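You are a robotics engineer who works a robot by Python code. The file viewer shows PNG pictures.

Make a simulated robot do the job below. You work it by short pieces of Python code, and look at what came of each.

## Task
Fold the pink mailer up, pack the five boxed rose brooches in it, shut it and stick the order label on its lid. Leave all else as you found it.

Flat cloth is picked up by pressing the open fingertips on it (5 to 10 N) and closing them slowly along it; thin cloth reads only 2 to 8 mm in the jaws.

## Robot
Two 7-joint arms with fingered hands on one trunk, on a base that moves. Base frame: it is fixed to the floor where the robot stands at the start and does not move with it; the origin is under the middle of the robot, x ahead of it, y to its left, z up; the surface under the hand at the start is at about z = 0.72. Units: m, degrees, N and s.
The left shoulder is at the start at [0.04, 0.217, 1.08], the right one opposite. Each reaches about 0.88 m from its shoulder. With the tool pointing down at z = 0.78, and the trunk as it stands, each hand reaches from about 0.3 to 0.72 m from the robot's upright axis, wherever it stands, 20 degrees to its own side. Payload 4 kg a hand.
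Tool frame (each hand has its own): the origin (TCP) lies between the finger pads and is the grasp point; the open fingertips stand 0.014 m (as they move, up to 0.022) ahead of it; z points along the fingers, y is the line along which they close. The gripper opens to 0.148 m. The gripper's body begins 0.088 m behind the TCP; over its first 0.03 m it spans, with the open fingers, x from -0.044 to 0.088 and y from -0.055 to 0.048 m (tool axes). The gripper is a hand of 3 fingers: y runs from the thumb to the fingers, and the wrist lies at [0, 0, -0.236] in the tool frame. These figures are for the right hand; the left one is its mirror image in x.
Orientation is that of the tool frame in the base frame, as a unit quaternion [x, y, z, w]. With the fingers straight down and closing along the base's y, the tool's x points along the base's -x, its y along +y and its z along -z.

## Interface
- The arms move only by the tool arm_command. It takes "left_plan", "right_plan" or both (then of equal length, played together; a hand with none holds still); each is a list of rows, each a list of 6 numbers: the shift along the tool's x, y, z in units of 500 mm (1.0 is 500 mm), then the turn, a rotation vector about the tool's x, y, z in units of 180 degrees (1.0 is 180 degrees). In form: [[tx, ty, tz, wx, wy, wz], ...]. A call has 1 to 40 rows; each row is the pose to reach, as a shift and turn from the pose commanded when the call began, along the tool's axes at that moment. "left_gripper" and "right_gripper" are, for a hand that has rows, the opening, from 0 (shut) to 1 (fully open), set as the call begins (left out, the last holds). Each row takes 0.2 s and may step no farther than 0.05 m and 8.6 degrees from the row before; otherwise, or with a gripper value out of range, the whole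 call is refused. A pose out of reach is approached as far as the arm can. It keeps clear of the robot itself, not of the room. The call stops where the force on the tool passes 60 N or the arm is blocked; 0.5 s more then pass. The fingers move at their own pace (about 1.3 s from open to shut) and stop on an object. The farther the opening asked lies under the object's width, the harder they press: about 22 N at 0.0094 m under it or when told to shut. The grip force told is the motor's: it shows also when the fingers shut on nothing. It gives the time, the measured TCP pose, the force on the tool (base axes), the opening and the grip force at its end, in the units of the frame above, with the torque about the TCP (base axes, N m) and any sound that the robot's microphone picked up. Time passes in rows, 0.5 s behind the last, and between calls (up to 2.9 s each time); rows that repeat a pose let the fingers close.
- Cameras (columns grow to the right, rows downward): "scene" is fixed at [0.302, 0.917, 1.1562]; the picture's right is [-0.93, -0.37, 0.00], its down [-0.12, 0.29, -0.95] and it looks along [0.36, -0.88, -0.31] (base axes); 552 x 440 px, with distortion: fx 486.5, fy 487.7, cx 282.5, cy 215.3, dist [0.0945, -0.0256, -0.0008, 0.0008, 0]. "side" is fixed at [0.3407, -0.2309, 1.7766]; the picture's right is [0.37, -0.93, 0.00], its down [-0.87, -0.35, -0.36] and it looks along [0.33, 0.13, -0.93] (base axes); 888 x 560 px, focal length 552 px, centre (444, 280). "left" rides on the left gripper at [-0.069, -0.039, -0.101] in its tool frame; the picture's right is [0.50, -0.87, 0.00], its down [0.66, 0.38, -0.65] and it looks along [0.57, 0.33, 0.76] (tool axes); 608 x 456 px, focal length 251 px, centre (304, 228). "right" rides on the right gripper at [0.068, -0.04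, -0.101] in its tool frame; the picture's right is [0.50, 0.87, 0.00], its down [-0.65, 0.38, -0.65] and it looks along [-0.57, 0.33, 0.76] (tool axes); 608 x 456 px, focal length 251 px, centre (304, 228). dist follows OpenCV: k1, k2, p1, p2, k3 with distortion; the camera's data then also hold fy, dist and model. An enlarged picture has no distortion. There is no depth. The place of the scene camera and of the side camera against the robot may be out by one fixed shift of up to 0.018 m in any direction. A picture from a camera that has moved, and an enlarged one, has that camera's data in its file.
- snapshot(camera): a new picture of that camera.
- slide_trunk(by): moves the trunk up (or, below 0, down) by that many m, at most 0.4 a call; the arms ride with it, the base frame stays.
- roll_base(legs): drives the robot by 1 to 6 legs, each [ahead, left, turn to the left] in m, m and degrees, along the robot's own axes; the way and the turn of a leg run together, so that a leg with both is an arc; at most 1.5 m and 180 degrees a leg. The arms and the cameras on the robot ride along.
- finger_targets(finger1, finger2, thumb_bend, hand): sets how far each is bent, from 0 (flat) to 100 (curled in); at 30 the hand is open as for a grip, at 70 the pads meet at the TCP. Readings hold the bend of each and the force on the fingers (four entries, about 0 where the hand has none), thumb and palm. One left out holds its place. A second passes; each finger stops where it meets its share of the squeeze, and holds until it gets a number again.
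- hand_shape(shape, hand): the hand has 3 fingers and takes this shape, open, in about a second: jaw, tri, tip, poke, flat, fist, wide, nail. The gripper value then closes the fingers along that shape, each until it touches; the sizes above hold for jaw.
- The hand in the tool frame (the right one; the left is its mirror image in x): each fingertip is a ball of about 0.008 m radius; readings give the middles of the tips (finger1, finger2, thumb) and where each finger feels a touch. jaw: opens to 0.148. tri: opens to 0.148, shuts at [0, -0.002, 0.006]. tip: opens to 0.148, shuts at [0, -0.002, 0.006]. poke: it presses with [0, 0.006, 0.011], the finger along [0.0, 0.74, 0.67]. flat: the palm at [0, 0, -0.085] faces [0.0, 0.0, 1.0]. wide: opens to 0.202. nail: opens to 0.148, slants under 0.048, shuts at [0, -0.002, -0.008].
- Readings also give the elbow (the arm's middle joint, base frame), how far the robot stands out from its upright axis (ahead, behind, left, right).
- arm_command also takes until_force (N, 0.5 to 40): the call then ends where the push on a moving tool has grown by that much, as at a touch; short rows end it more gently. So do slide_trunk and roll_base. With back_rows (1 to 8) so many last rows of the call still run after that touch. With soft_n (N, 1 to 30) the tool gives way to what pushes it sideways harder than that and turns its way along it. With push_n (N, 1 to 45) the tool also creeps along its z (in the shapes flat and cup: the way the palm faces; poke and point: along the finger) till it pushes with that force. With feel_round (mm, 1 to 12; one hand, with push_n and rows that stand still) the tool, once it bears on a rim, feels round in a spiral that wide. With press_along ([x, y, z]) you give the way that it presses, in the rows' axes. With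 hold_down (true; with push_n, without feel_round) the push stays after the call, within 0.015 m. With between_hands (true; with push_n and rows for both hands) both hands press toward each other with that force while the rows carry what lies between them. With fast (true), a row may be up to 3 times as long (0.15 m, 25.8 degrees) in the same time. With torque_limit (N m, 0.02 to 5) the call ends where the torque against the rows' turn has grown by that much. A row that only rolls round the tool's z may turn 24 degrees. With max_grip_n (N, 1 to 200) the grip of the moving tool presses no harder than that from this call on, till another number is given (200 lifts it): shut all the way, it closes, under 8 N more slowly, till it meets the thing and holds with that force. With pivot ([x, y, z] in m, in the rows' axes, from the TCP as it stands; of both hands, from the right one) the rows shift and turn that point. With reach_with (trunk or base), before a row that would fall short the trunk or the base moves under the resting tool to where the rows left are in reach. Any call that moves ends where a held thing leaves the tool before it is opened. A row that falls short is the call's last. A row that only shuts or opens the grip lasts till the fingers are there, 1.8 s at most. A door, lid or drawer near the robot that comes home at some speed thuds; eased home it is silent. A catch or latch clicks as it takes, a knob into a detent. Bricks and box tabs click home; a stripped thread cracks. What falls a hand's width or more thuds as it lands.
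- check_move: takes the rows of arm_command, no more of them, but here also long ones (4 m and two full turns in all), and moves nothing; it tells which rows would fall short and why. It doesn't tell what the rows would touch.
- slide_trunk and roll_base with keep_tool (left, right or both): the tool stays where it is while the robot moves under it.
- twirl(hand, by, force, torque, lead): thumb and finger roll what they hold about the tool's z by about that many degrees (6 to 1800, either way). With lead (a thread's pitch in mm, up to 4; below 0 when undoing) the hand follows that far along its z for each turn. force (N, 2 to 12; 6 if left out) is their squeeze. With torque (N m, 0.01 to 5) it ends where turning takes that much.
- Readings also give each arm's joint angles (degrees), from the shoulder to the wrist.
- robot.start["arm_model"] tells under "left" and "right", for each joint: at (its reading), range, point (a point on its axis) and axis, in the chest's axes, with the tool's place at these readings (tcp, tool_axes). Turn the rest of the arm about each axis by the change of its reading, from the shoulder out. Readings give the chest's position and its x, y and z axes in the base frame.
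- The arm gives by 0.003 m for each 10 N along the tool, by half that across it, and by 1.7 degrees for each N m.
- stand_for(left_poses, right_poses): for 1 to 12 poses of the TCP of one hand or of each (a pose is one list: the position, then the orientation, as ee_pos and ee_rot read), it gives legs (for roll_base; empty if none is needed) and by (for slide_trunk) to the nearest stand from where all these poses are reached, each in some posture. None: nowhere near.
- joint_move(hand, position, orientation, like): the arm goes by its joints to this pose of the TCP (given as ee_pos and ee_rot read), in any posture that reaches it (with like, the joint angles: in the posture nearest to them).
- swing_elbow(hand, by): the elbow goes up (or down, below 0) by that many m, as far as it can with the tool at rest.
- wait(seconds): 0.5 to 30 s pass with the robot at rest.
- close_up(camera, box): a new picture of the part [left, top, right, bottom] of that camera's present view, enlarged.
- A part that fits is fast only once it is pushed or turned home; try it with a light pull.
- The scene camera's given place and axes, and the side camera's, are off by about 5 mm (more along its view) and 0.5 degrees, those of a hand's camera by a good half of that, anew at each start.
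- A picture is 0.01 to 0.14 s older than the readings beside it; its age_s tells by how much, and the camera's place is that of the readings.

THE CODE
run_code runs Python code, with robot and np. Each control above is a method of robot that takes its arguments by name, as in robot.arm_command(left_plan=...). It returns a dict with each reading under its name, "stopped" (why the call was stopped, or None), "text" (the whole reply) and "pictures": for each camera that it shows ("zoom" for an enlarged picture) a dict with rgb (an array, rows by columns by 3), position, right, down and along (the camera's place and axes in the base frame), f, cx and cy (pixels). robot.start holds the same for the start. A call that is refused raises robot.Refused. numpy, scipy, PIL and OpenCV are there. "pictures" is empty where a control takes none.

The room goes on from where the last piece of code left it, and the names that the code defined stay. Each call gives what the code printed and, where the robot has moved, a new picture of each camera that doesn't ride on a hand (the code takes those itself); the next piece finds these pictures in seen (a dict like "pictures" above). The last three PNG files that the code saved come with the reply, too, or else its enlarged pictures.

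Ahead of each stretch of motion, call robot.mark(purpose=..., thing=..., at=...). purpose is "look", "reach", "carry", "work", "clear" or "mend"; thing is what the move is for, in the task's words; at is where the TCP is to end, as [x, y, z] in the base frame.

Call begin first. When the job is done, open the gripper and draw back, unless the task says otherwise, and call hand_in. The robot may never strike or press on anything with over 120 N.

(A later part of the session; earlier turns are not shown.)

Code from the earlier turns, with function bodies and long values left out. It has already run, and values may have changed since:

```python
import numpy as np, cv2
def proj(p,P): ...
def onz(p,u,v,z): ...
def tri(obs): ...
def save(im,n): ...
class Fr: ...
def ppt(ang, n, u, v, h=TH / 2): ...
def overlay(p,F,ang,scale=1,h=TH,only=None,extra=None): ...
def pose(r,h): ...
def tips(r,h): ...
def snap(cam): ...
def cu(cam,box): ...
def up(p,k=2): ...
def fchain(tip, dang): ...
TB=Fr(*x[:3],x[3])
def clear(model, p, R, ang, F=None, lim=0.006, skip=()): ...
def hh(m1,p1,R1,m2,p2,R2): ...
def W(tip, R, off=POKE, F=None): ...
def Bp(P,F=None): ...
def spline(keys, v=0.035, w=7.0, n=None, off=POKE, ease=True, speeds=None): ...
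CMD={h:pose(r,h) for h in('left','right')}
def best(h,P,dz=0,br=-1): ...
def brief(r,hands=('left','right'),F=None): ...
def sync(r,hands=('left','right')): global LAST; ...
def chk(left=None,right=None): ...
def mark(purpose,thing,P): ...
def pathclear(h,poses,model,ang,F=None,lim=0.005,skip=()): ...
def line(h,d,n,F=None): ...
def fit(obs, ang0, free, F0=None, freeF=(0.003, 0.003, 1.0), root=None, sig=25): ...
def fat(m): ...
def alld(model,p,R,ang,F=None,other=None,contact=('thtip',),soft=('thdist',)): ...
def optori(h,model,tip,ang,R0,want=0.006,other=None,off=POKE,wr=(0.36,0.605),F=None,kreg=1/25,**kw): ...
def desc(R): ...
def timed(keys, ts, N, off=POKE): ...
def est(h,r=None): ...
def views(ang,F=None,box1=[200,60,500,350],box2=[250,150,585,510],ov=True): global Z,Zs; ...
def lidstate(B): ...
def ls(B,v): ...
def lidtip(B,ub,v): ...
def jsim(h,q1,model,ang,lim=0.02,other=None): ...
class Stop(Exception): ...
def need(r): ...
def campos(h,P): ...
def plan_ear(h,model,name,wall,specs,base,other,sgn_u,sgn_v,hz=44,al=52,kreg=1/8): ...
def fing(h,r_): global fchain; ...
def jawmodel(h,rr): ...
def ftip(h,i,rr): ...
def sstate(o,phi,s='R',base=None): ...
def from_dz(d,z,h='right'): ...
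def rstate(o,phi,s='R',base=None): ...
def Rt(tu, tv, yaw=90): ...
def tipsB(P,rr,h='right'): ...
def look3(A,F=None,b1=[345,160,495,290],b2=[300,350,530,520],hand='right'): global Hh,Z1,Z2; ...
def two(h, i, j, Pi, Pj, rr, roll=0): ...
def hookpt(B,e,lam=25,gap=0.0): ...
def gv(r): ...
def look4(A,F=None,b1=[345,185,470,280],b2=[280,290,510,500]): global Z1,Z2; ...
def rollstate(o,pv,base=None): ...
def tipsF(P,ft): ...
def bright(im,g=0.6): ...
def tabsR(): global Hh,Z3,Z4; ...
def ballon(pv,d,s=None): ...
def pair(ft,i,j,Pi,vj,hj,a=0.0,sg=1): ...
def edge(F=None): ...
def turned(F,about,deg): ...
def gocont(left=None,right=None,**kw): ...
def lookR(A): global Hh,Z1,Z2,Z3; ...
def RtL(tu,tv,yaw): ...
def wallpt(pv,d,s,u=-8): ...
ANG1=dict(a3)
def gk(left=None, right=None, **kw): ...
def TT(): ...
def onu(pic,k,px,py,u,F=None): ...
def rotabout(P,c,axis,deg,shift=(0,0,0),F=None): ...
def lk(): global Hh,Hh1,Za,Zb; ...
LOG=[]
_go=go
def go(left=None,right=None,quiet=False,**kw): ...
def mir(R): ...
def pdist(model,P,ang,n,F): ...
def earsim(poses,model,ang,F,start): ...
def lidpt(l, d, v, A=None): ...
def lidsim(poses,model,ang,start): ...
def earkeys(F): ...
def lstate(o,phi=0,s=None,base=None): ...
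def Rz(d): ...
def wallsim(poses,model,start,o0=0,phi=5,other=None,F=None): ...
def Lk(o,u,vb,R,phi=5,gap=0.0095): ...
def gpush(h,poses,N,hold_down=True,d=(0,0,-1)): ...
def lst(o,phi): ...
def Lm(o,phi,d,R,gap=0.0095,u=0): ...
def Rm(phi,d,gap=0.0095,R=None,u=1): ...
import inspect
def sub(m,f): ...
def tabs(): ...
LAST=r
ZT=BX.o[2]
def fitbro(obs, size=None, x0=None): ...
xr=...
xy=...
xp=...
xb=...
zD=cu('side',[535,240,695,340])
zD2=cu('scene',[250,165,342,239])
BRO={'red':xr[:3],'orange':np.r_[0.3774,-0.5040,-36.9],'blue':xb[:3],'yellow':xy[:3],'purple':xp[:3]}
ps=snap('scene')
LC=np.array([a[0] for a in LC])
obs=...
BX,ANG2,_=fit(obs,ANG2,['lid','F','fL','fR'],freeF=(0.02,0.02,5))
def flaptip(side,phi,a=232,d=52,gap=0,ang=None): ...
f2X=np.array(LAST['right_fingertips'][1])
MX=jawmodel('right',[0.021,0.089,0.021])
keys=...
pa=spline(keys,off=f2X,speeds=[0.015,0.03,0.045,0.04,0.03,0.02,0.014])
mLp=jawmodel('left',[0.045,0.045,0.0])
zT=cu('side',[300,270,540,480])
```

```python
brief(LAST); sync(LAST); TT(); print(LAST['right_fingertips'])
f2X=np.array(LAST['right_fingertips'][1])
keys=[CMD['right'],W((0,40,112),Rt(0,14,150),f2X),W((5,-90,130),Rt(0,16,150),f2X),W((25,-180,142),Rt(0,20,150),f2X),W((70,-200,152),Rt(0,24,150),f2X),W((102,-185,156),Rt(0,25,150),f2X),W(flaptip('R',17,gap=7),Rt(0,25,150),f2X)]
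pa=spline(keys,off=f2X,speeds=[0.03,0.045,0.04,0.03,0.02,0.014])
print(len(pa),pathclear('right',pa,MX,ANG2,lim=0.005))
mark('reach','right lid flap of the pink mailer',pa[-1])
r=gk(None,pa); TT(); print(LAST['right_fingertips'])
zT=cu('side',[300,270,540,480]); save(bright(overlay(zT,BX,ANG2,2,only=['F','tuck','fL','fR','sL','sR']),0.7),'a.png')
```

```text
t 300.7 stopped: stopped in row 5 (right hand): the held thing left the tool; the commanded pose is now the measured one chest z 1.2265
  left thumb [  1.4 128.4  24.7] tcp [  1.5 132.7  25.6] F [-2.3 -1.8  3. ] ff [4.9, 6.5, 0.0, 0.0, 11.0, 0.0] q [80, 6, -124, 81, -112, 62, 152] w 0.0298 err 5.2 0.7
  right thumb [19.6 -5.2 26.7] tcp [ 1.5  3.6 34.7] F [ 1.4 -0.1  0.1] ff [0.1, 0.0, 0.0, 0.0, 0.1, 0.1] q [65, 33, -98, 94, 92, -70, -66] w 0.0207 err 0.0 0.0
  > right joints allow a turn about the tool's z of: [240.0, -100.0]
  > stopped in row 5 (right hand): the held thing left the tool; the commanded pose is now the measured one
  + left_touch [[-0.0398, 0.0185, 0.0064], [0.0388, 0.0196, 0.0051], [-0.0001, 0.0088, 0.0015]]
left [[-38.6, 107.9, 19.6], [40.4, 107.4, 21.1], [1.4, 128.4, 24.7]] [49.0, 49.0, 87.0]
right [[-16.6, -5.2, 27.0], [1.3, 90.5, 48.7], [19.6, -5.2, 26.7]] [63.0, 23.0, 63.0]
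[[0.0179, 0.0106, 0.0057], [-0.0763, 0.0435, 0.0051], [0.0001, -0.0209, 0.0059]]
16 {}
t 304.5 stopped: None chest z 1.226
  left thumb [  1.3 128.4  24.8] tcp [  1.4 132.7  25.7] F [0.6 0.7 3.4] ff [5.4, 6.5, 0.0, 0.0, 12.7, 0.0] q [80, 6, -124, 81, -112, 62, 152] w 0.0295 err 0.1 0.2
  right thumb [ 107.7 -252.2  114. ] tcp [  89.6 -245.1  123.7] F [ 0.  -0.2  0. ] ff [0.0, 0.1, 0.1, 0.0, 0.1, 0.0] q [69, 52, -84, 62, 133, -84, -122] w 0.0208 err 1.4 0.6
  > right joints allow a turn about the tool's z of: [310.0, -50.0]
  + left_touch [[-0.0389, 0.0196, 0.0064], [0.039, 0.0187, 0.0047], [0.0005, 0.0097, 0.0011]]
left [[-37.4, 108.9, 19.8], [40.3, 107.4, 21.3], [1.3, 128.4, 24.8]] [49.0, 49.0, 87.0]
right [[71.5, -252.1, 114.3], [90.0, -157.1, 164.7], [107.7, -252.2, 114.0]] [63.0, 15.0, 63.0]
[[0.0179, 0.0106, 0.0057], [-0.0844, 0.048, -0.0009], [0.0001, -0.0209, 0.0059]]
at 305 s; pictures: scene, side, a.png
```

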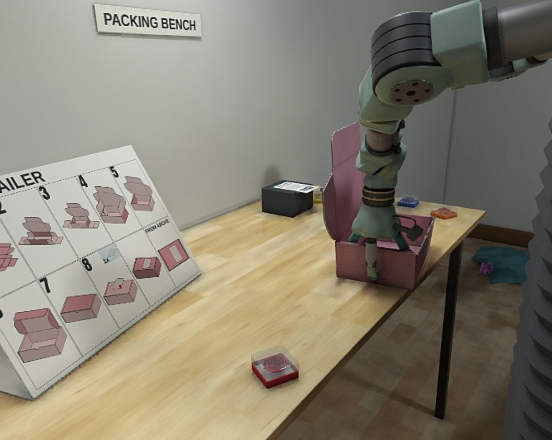

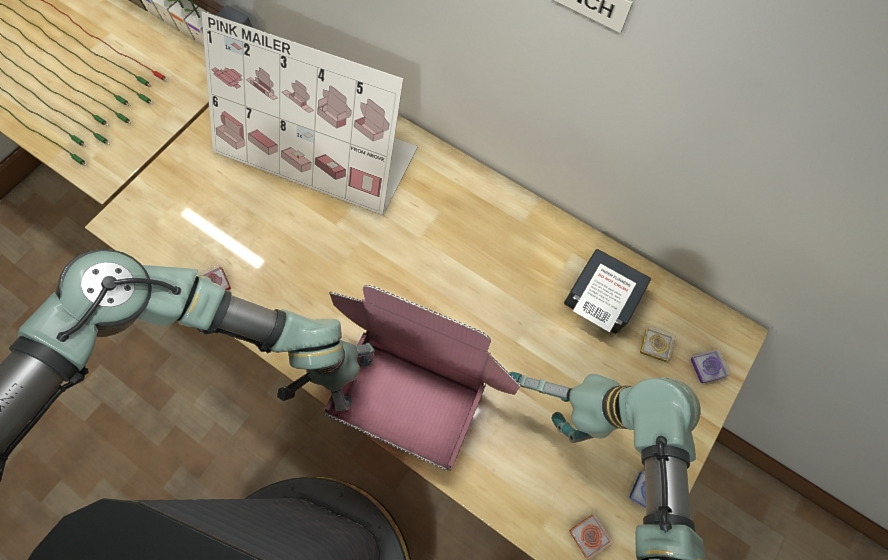

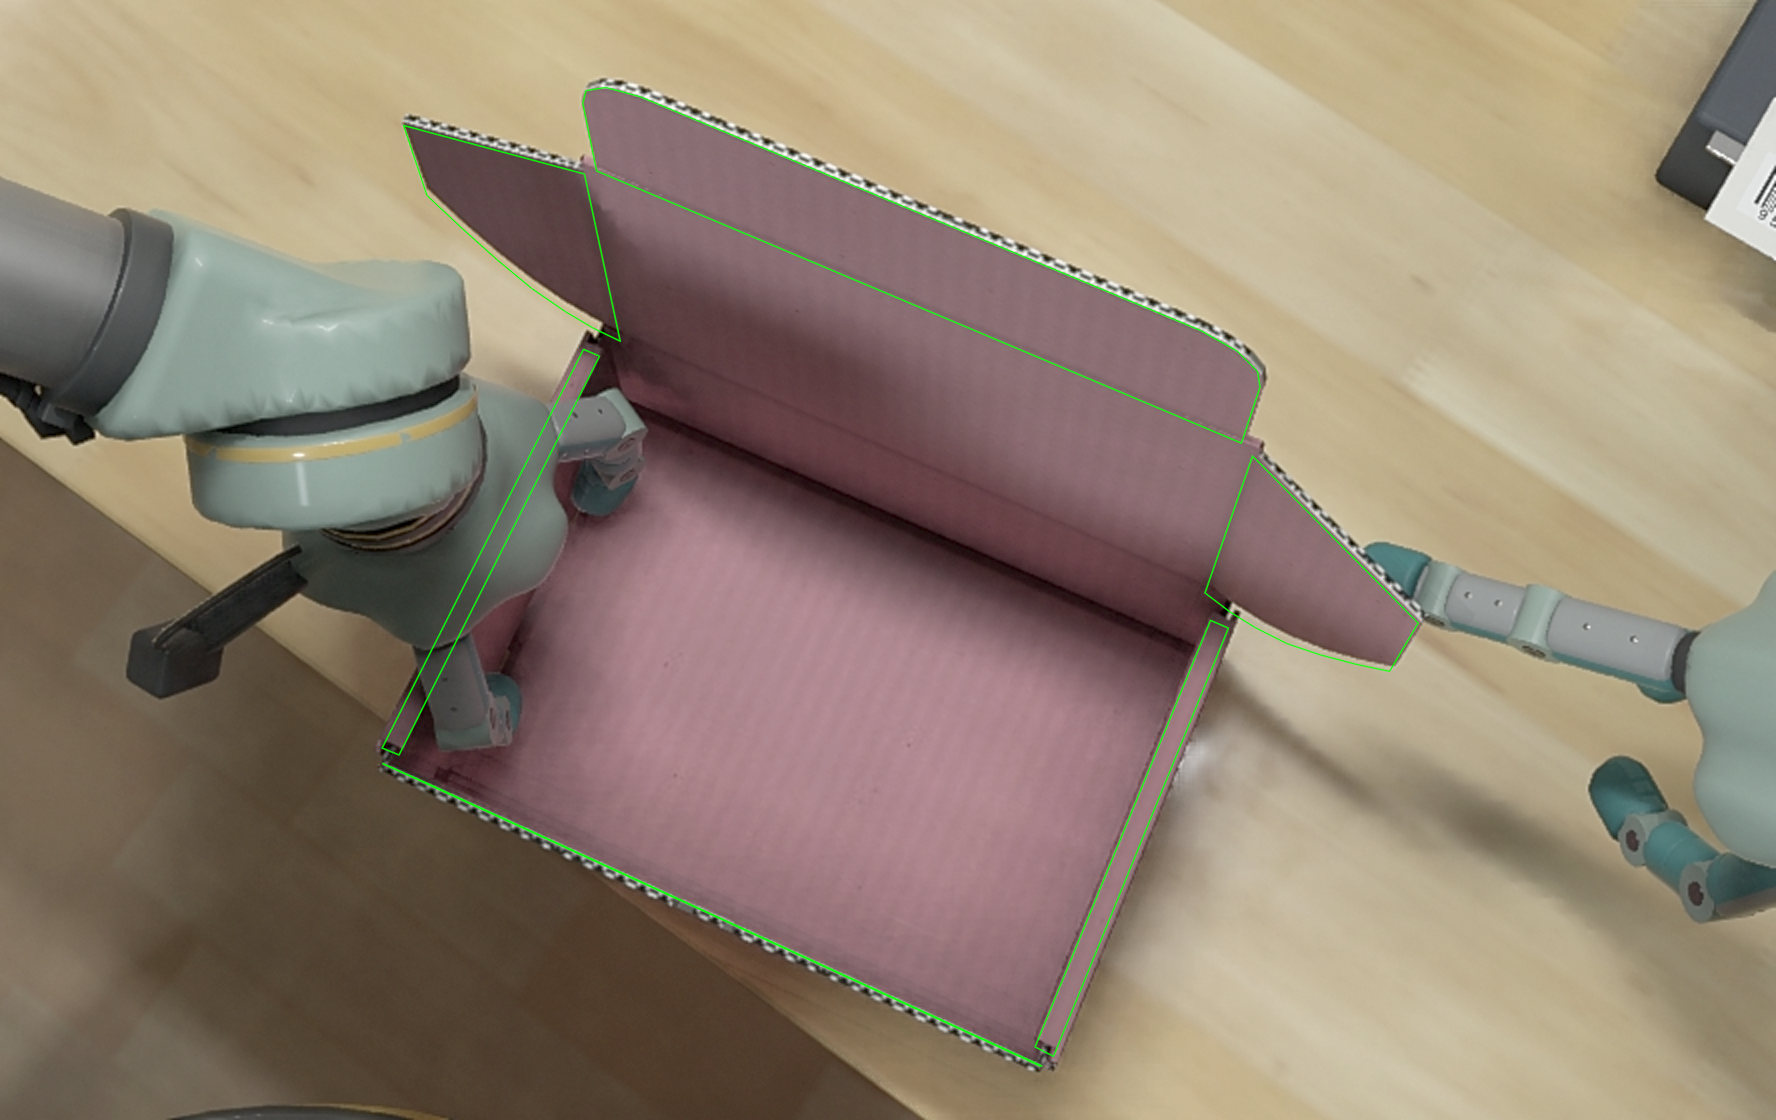

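```python
f2X=np.array(LAST['right_fingertips'][1]); Rf=Rt(0,25,150)
keys=[CMD['right']]+[W(flaptip('R',p,a=234,d=d_),Rf,f2X) for p,d_ in ((22,52),(35,52),(50,53),(65,53),(78,54),(88,54))]
pr_=spline(keys,n=11,off=f2X); pl_=line('left',(0,0,-5),2)
print(chk(pl_,pr_))
mark('work','right lid flap of the pink mailer',pr_[-1])
r=gk(pl_,pr_); TT(); print(LAST['right_fingertips'])
zT=cu('side',[300,270,540,480]); save(bright(overlay(zT,BX,dict(ANG2,fR=88),2,only=['F','tuck','fL','fR','sL','sR']),0.7),'a.png')
```

```text
every row is in reach
left fingertips at the last pose, as now bent (base frame): [[0.431, -0.013, 0.734], [0.509, -0.016, 0.735], [0.47, 0.006, 0.739]]
right fingertips at the last pose, as now bent (base frame): [[0.477, -0.337, 0.833], [0.498, -0.242, 0.882], [0.513, -0.338, 0.832]]
t 307.2 stopped: None chest z 1.2262
  left thumb [  1.1 127.   23.8] tcp [  1.3 131.3  24.7] F [-0.7  2.7 10.9] ff [4.4, 7.4, 0.0, 0.0, 13.1, 0.1] q [80, 6, -124, 81, -112, 62, 152] w 0.0298 err 4.3 0.3
  right thumb [  53.5 -213.9  112.2] tcp [  35.5 -206.7  122. ] F [ 0.8 -1.2 -0.5] ff [0.0, 2.2, 0.0, 0.1, 0.0, 0.1] q [68, 59, -88, 83, 126, -74, -112] w 0.0208 err 1.9 0.4
  > left joints allow a turn about the tool's z of: [320.0, -50.0]
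  > right joints allow a turn about the tool's z of: [310.0, -60.0]
  + left_touch [[-0.0399, 0.0177, 0.006], [0.0391, 0.0188, 0.0048], [0.0002, 0.01, -0.0001]]
  + right_touch [None, [-0.0828, 0.0572, 0.0049], None]
left [[-39.2, 106.3, 18.6], [40.1, 105.9, 20.5], [1.1, 127.0, 23.8]] [49.0, 50.0, 86.0]
right [[17.3, -213.6, 112.6], [32.7, -121.5, 159.8], [53.5, -213.9, 112.2]] [63.0, 21.0, 63.0]
[[0.0179, 0.0106, 0.0057], [-0.0791, 0.0493, 0.0013], [0.0001, -0.0209, 0.0059]]
at 307 s; pictures: scene, side, a.png
```

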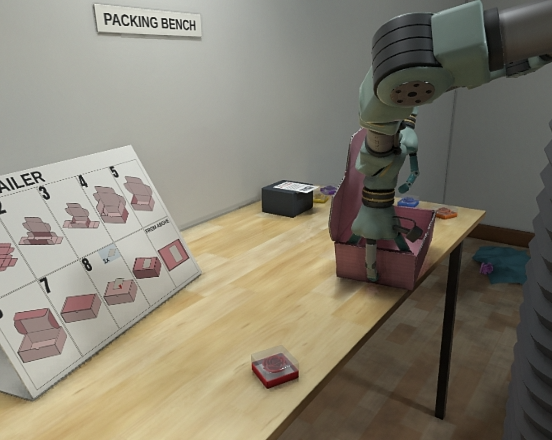

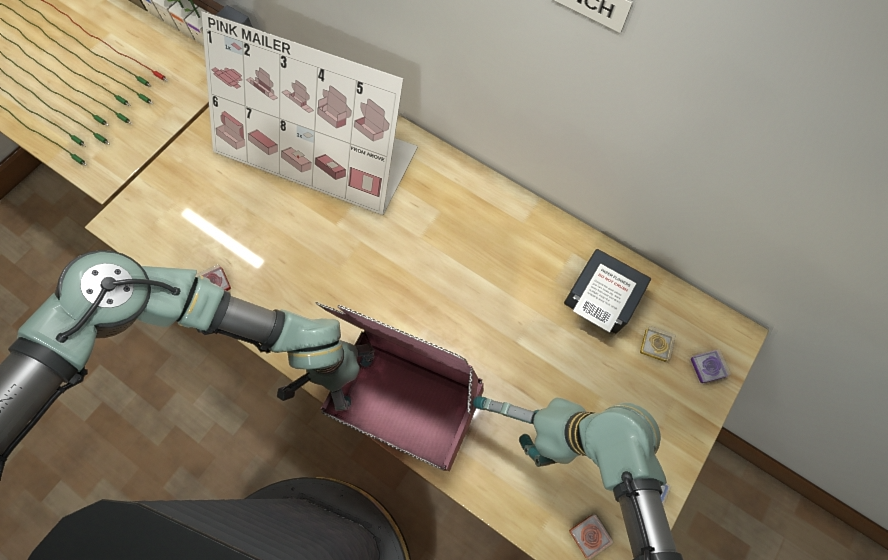

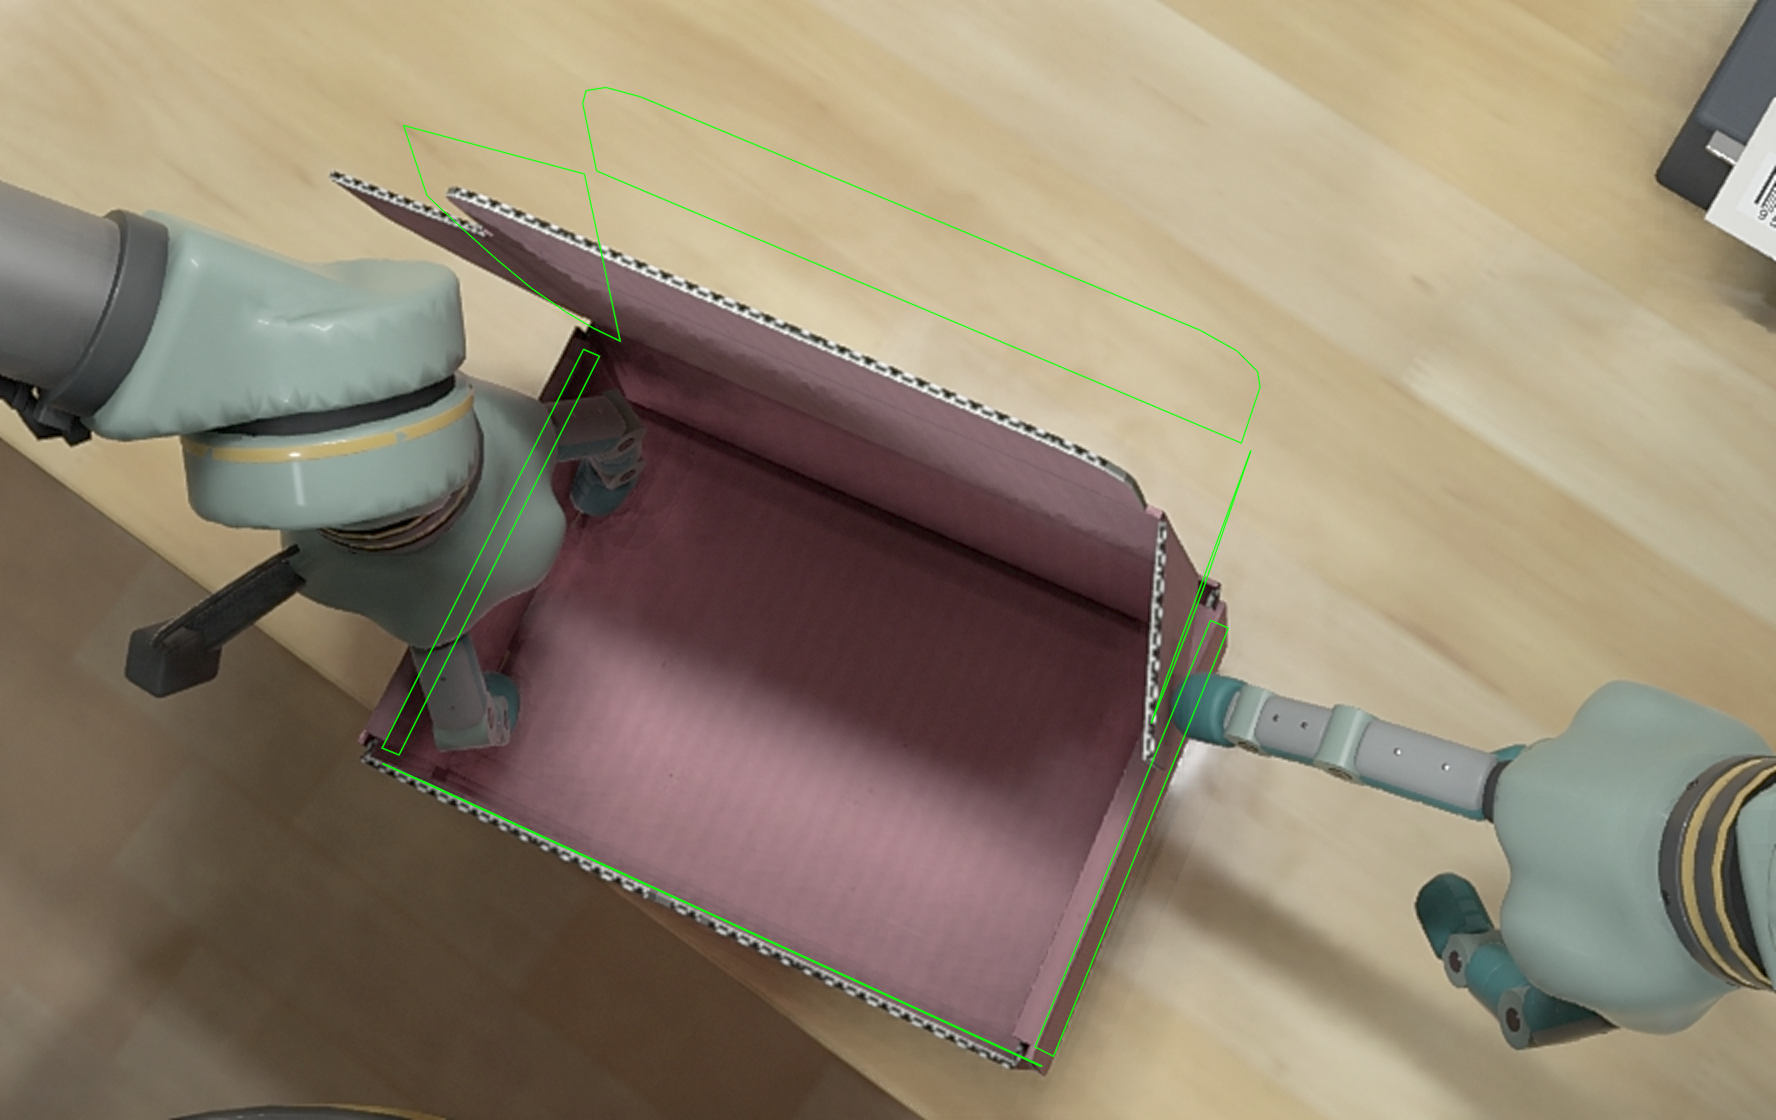

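```python
pr_=line('right',(6,1,-15),5)
mark('work','right lid flap of the pink mailer',pr_[-1])
r=gk(None,pr_,until_force=10); TT(); print(LAST['right_fingertips'])
zT=cu('side',[300,270,540,480]); save(bright(overlay(zT,BX,dict(ANG2,fR=88),2,only=['F','tuck','fL','fR','sL','sR']),0.7),'a.png')
```

```text
t 308.8 stopped: None chest z 1.2262
  left thumb [  0.6 126.   24.2] tcp [  0.7 130.8  24.4] F [-1.4  1.2  9. ] ff [5.0, 7.2, 0.0, 0.0, 12.8, 0.1] q [80, 6, -124, 81, -112, 62, 152] w 0.0297 err 4.3 0.3
  right thumb [  60.  -213.7   97.2] tcp [  42.  -206.6  107. ] F [ 1.1 -2.2  0. ] ff [0.1, 2.0, 0.0, 0.1, 0.1, 0.0] q [66, 57, -87, 80, 125, -73, -114] w 0.0208 err 0.9 0.2
  > right joints allow a turn about the tool's z of: [310.0, -60.0]
  + left_touch [[-0.0406, 0.0186, 0.0058], [0.0386, 0.0198, 0.0048], [-0.0002, 0.0105, -0.0001]]
  + right_touch [None, [-0.0844, 0.057, 0.0046], None]
left [[-39.7, 105.8, 18.3], [39.6, 105.4, 20.2], [0.6, 126.0, 24.2]] [49.0, 49.0, 87.0]
right [[23.9, -213.5, 97.6], [37.3, -122.0, 144.7], [60.0, -213.7, 97.2]] [63.0, 20.0, 63.0]
[[0.0179, 0.0106, 0.0057], [-0.0779, 0.0503, 0.0014], [0.0001, -0.0209, 0.0059]]
at 309 s; pictures: scene, side, a.png
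```

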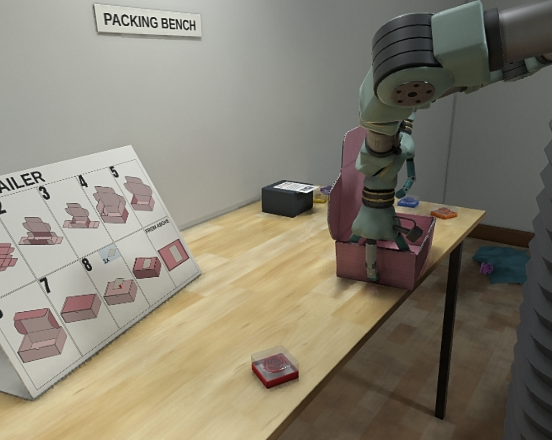

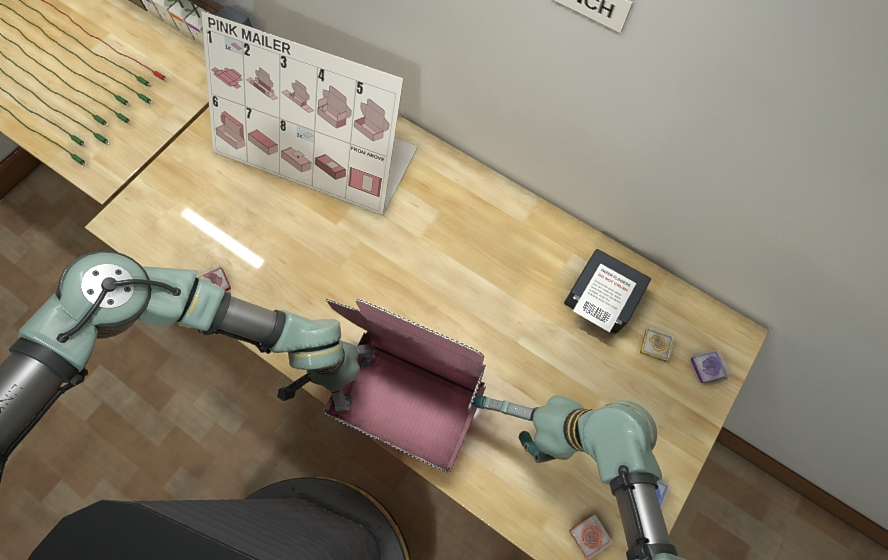

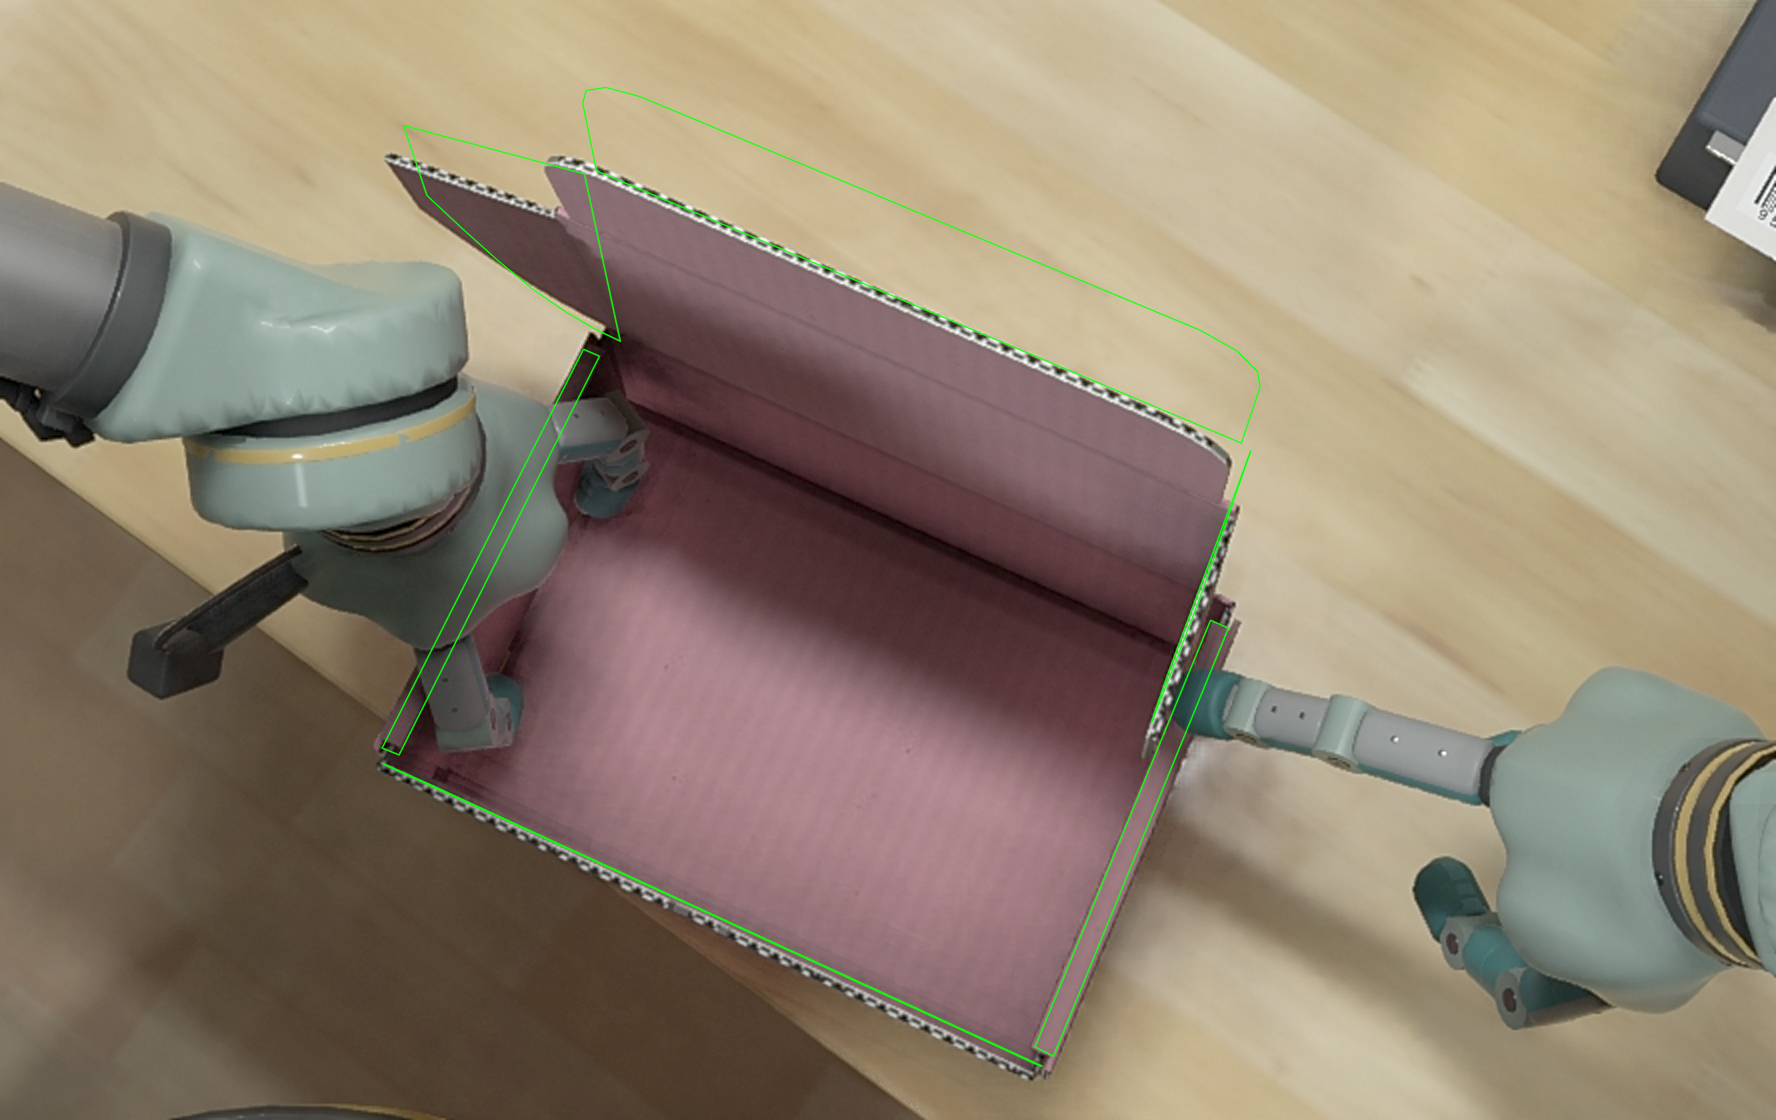

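```python
GO=np.array([0,-0.0232,0.006]); GA=np.array([0,-0.027,0.006])
def PF(n,yaw): return Fr(BRO[n][0],BRO[n][1],yaw,ZT)
RrO=Rt(-4,-10,0); FO=PF('orange',53.1)
hovO=W((0,0,75),RrO,GA,FO); grO=W((0,0,15),RrO,GA,FO)
print('orange',best('right',hovO),best('right',grO))
f2X=np.array(LAST['right_fingertips'][1])
keys=[CMD['right'],W((42,-140,149),Rf,f2X),W((42,-175,156),Rt(0,23,146),f2X),(np.array([0.47,-0.43,0.845]),BX.R@Rt(0,8,105)),hovO]
pr_=spline(keys,off=np.zeros(3),speeds=[0.01,0.02,0.04,0.035],w=7.5)
# left: slide the tray
BN=Fr(0.566,-0.134,11,ZT)
relL=Bp(est('left'))
def carryB(t):
    F=Fr(*(BX.o[:2]+(BN.o[:2]-BX.o[:2])*t),BX.a+(BN.a-BX.a)*t,ZT); pl=Bp(pose(LAST,'left')); return F.w(pl[0]),F.R@pl[1]
N=len(pr_); ts=np.clip((np.arange(1,N+1)-4)/(N-4),0,1); ts=ts*ts*(3-2*ts)
pl_=[carryB(t) for t in ts]
pl_=[((CMD['left'][0]+(p[0]-CMD['left'][0])*min(1,(i+1)/4)),p[1]) if i<4 else p for i,p in enumerate(pl_)]
print(N,chk(pl_,pr_)); print(best('left',pl_[-1],br=1),edge(BN))
MX=jawmodel('right',[0.021,0.097,0.021]); print(pathclear('right',pr_[2:],MX,dict(ANG2,fR=58),lim=0.01))
```

```text
orange ([69, 74, -103, 105, 82, -73, 9], 39) ([64, 68, -106, 97, 76, -63, 8], 41)
19 every row is in reach
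left fingertips at the last pose, as now bent (base frame): [[0.505, -0.038, 0.737], [0.583, -0.023, 0.739], [0.541, -0.011, 0.743]]
right fingertips at the last pose, as now bent (base frame): [[0.385, -0.463, 0.79], [0.485, -0.486, 0.809], [0.38, -0.499, 0.795]]
([70, 2, -104, 55, -121, 78, 138], 25) [-223, -179, -135, -83]
{'fR:f2dist': (-6.7, 0), 'fR:f2tip': (-9.3, 0), 'fR:f2mid': (2.0, 0)}
at 309 s; pictures: scene, side
```

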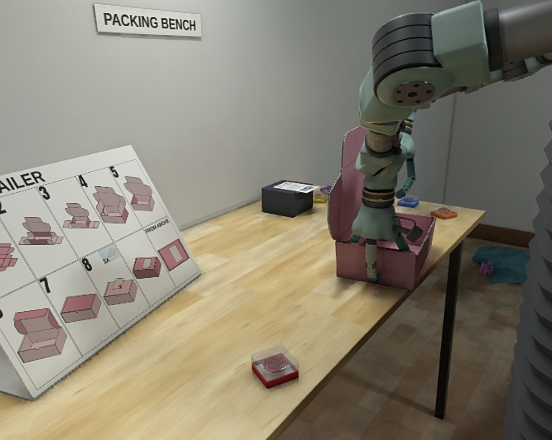

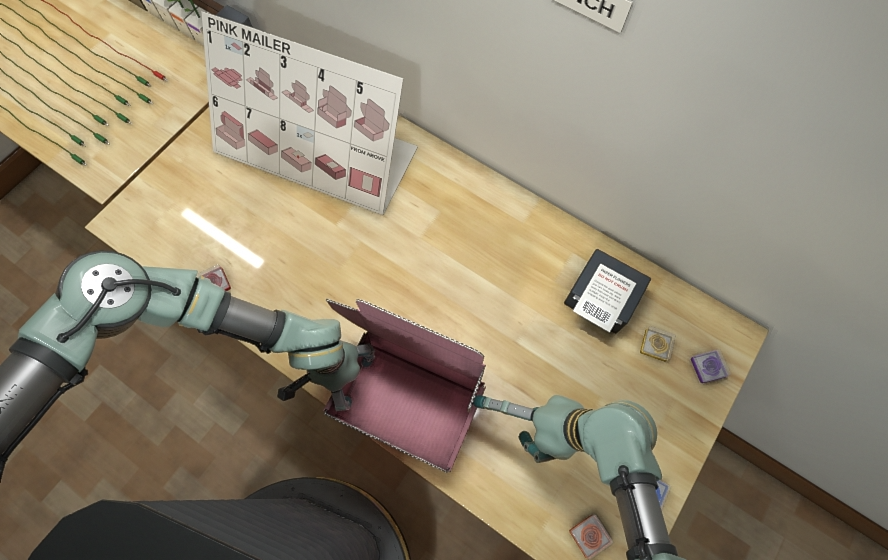

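```python
ts=np.clip((np.arange(1,N+1)-5)/(N-5),0,1); ts=ts*ts*(3-2*ts)
pl_=[carryB(t) for t in ts]; up_=np.clip((np.arange(1,N+1)-2)/3,0,1)
d0=CMD['left'][0]-pose(LAST,'left')[0]
pl_=[(p[0]+d0*(1-u_)+np.array([0,0,-0.0005]),p[1]) for p,u_ in zip(pl_,up_)]
mark('reach','orange rose brooch',hovO)
r=gk(pl_,pr_); TT()
zT=cu('side',[300,230,560,450]); save(bright(overlay(zT,BN,dict(ANG2,fR=58),2,only=['F','tuck','fL','fR','sL','sR']),0.7),'a.png')
```

```text
t 313.2 stopped: None chest z 1.2261
  left thumb [ 73.2 112.5  23.3] tcp [ 71.5 118.1  24.1] F [-1.5  0.7  4.4] ff [4.7, 6.6, 0.0, 0.1, 11.5, 0.1] q [77, 0, -120, 58, -104, 66, 143] w 0.0298 err 0.5 0.3
  right thumb [ -75.1 -381.1   76.1] tcp [ -63.5 -363.2   80.4] F [ 0.2 -0.3 -0.2] ff [0.0, 0.0, 0.0, 0.0, 0.0, 0.1] q [73, 74, -107, 106, 82, -73, 10] w 0.0208 err 2.3 0.3
  > left joints allow a turn about the tool's z of: [310.0, -30.0]
  > right joints allow a turn about the tool's z of: [160.0, -180.0]
  + left_touch [[-0.0401, 0.019, 0.0059], [0.0388, 0.0191, 0.0055], [-0.0006, 0.0103, 0.0017]]
left [[37.5, 85.0, 18.1], [115.0, 101.7, 20.0], [73.2, 112.5, 23.3]] [49.0, 49.0, 86.0]
right [[-71.2, -345.5, 70.9], [28.4, -354.1, 88.4], [-75.1, -381.1, 76.1]] [63.0, 21.0, 63.0]
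at 313 s; pictures: scene, side, a.png
```

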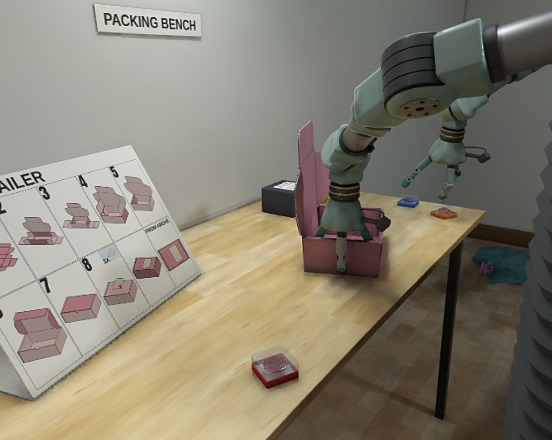

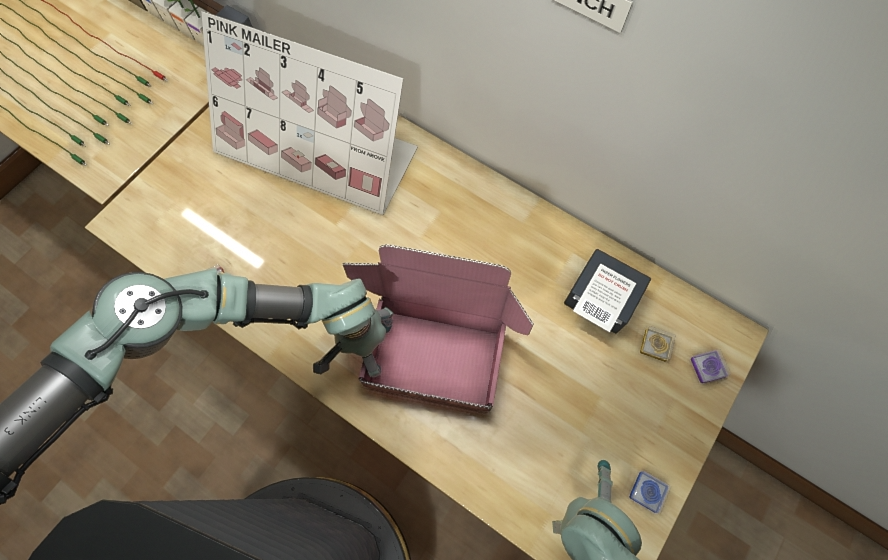

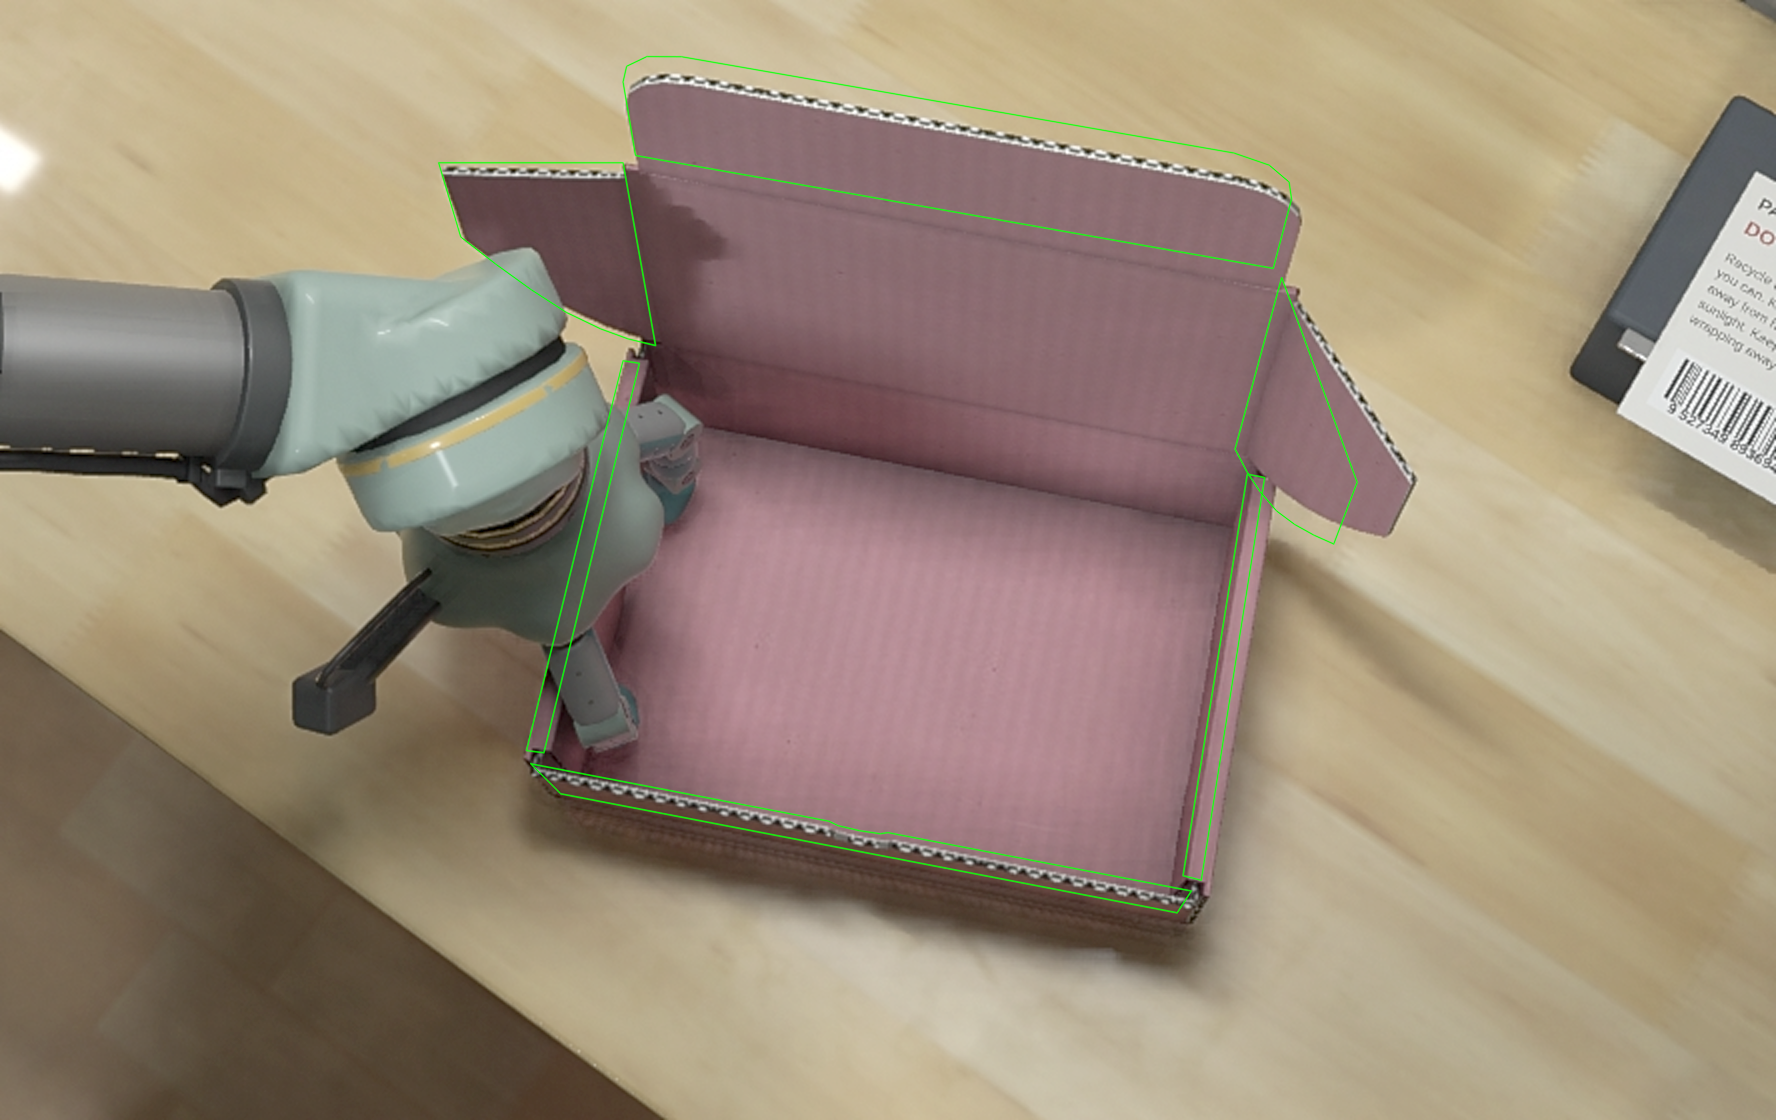

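```python
obs=[(zT,2,'F',-150.6,117,1.5,533,771),(zT,2,'F',-150.6,-117,1.5,1200,904),(zT,2,'oR',77.6,-195,0,1276,481),
(zT,2,'lid',298.5,108.7,1.5,626,166),(zT,2,'lid',298.5,-108.7,1.5,1298,289),(zT,2,'fL',268.7,174,1.5,442,170),(zT,2,'fR',268.7,-174,1.5,1416,481)]
BX,ANG2,_=fit(obs,dict(ANG2,fR=45),['lid','fL','fR'],F0=BN,freeF=(0.02,0.02,5)); print(BX.o,BX.a)
def ft(h,**kw):
    global LAST
    r=robot.finger_targets(hand=h,**kw); LAST=r; LOG.append(r['text'])
    print(h,'bend',r[h+'_bend'],'ff',r[h+'_finger forces'],'tips',(np.array(r[h+'_fingertips'])*1000).round(1).tolist(),'stopped',r['stopped']); return r
def drawbro(p,x,scale=1,z0=None,im=None,col=(0,255,0)):
    im=up(p,scale) if im is None else im; F=Fr(x[0],x[1],x[2],ZT if z0 is None else z0)
    for t in (0,0.025):
        Q=F.w(np.array([[a*0.0254,b*0.0254,t] for a,b in((1,1),(1,-1),(-1,-1),(-1,1))]))
        if ((Q-p['position'])@p['along']).min()>0.01: cv2.polylines(im,[((proj(p,Q)*scale-0.5)*16).round().astype(np.int32)],True,col,1,cv2.LINE_AA,4)
    return im
mark('reach','orange rose brooch',grO)
ft('right',finger1=63,finger2=63,thumb_bend=37)
p=snap('right'); save(drawbro(p,BRO['orange'],2),'a.png')
```

```text
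shift [-2.2 -2.3  0. ] turn -0.48 {'B': 85.7, 'lid': 0.0, 'fR': 41.9, 'F': 87.5, 'eFR': 90.0, 'eBR': 90.0, 'eFL': 90.0, 'eBL': 90.0, 'oR': 90.0, 'sR': 82.0, 'iR': 98.0, 'oL': 90.0, 'sL': 80.0, 'iL': 100.0, 'fL': -0.4} res mm [0.2, 0.4, -2.1, 0.5, 0.8, -1.6, 0.5, 0.1, -1.0, 0.4, 1.2, 0.3, -0.5, -0.7]
[ 0.56432793 -0.13668733  0.71928545] 10.515247859208593
right bend [63.0, 54.0, 39.0] ff [0.1, 0.0, 0.0, 0.0, 0.0, 0.1] tips [[17.9, 10.6, 5.7], [-31.5, 18.0, 10.6], [0.2, -70.1, 5.8]] stopped None
at 315 s; pictures: scene, side, a.png
```

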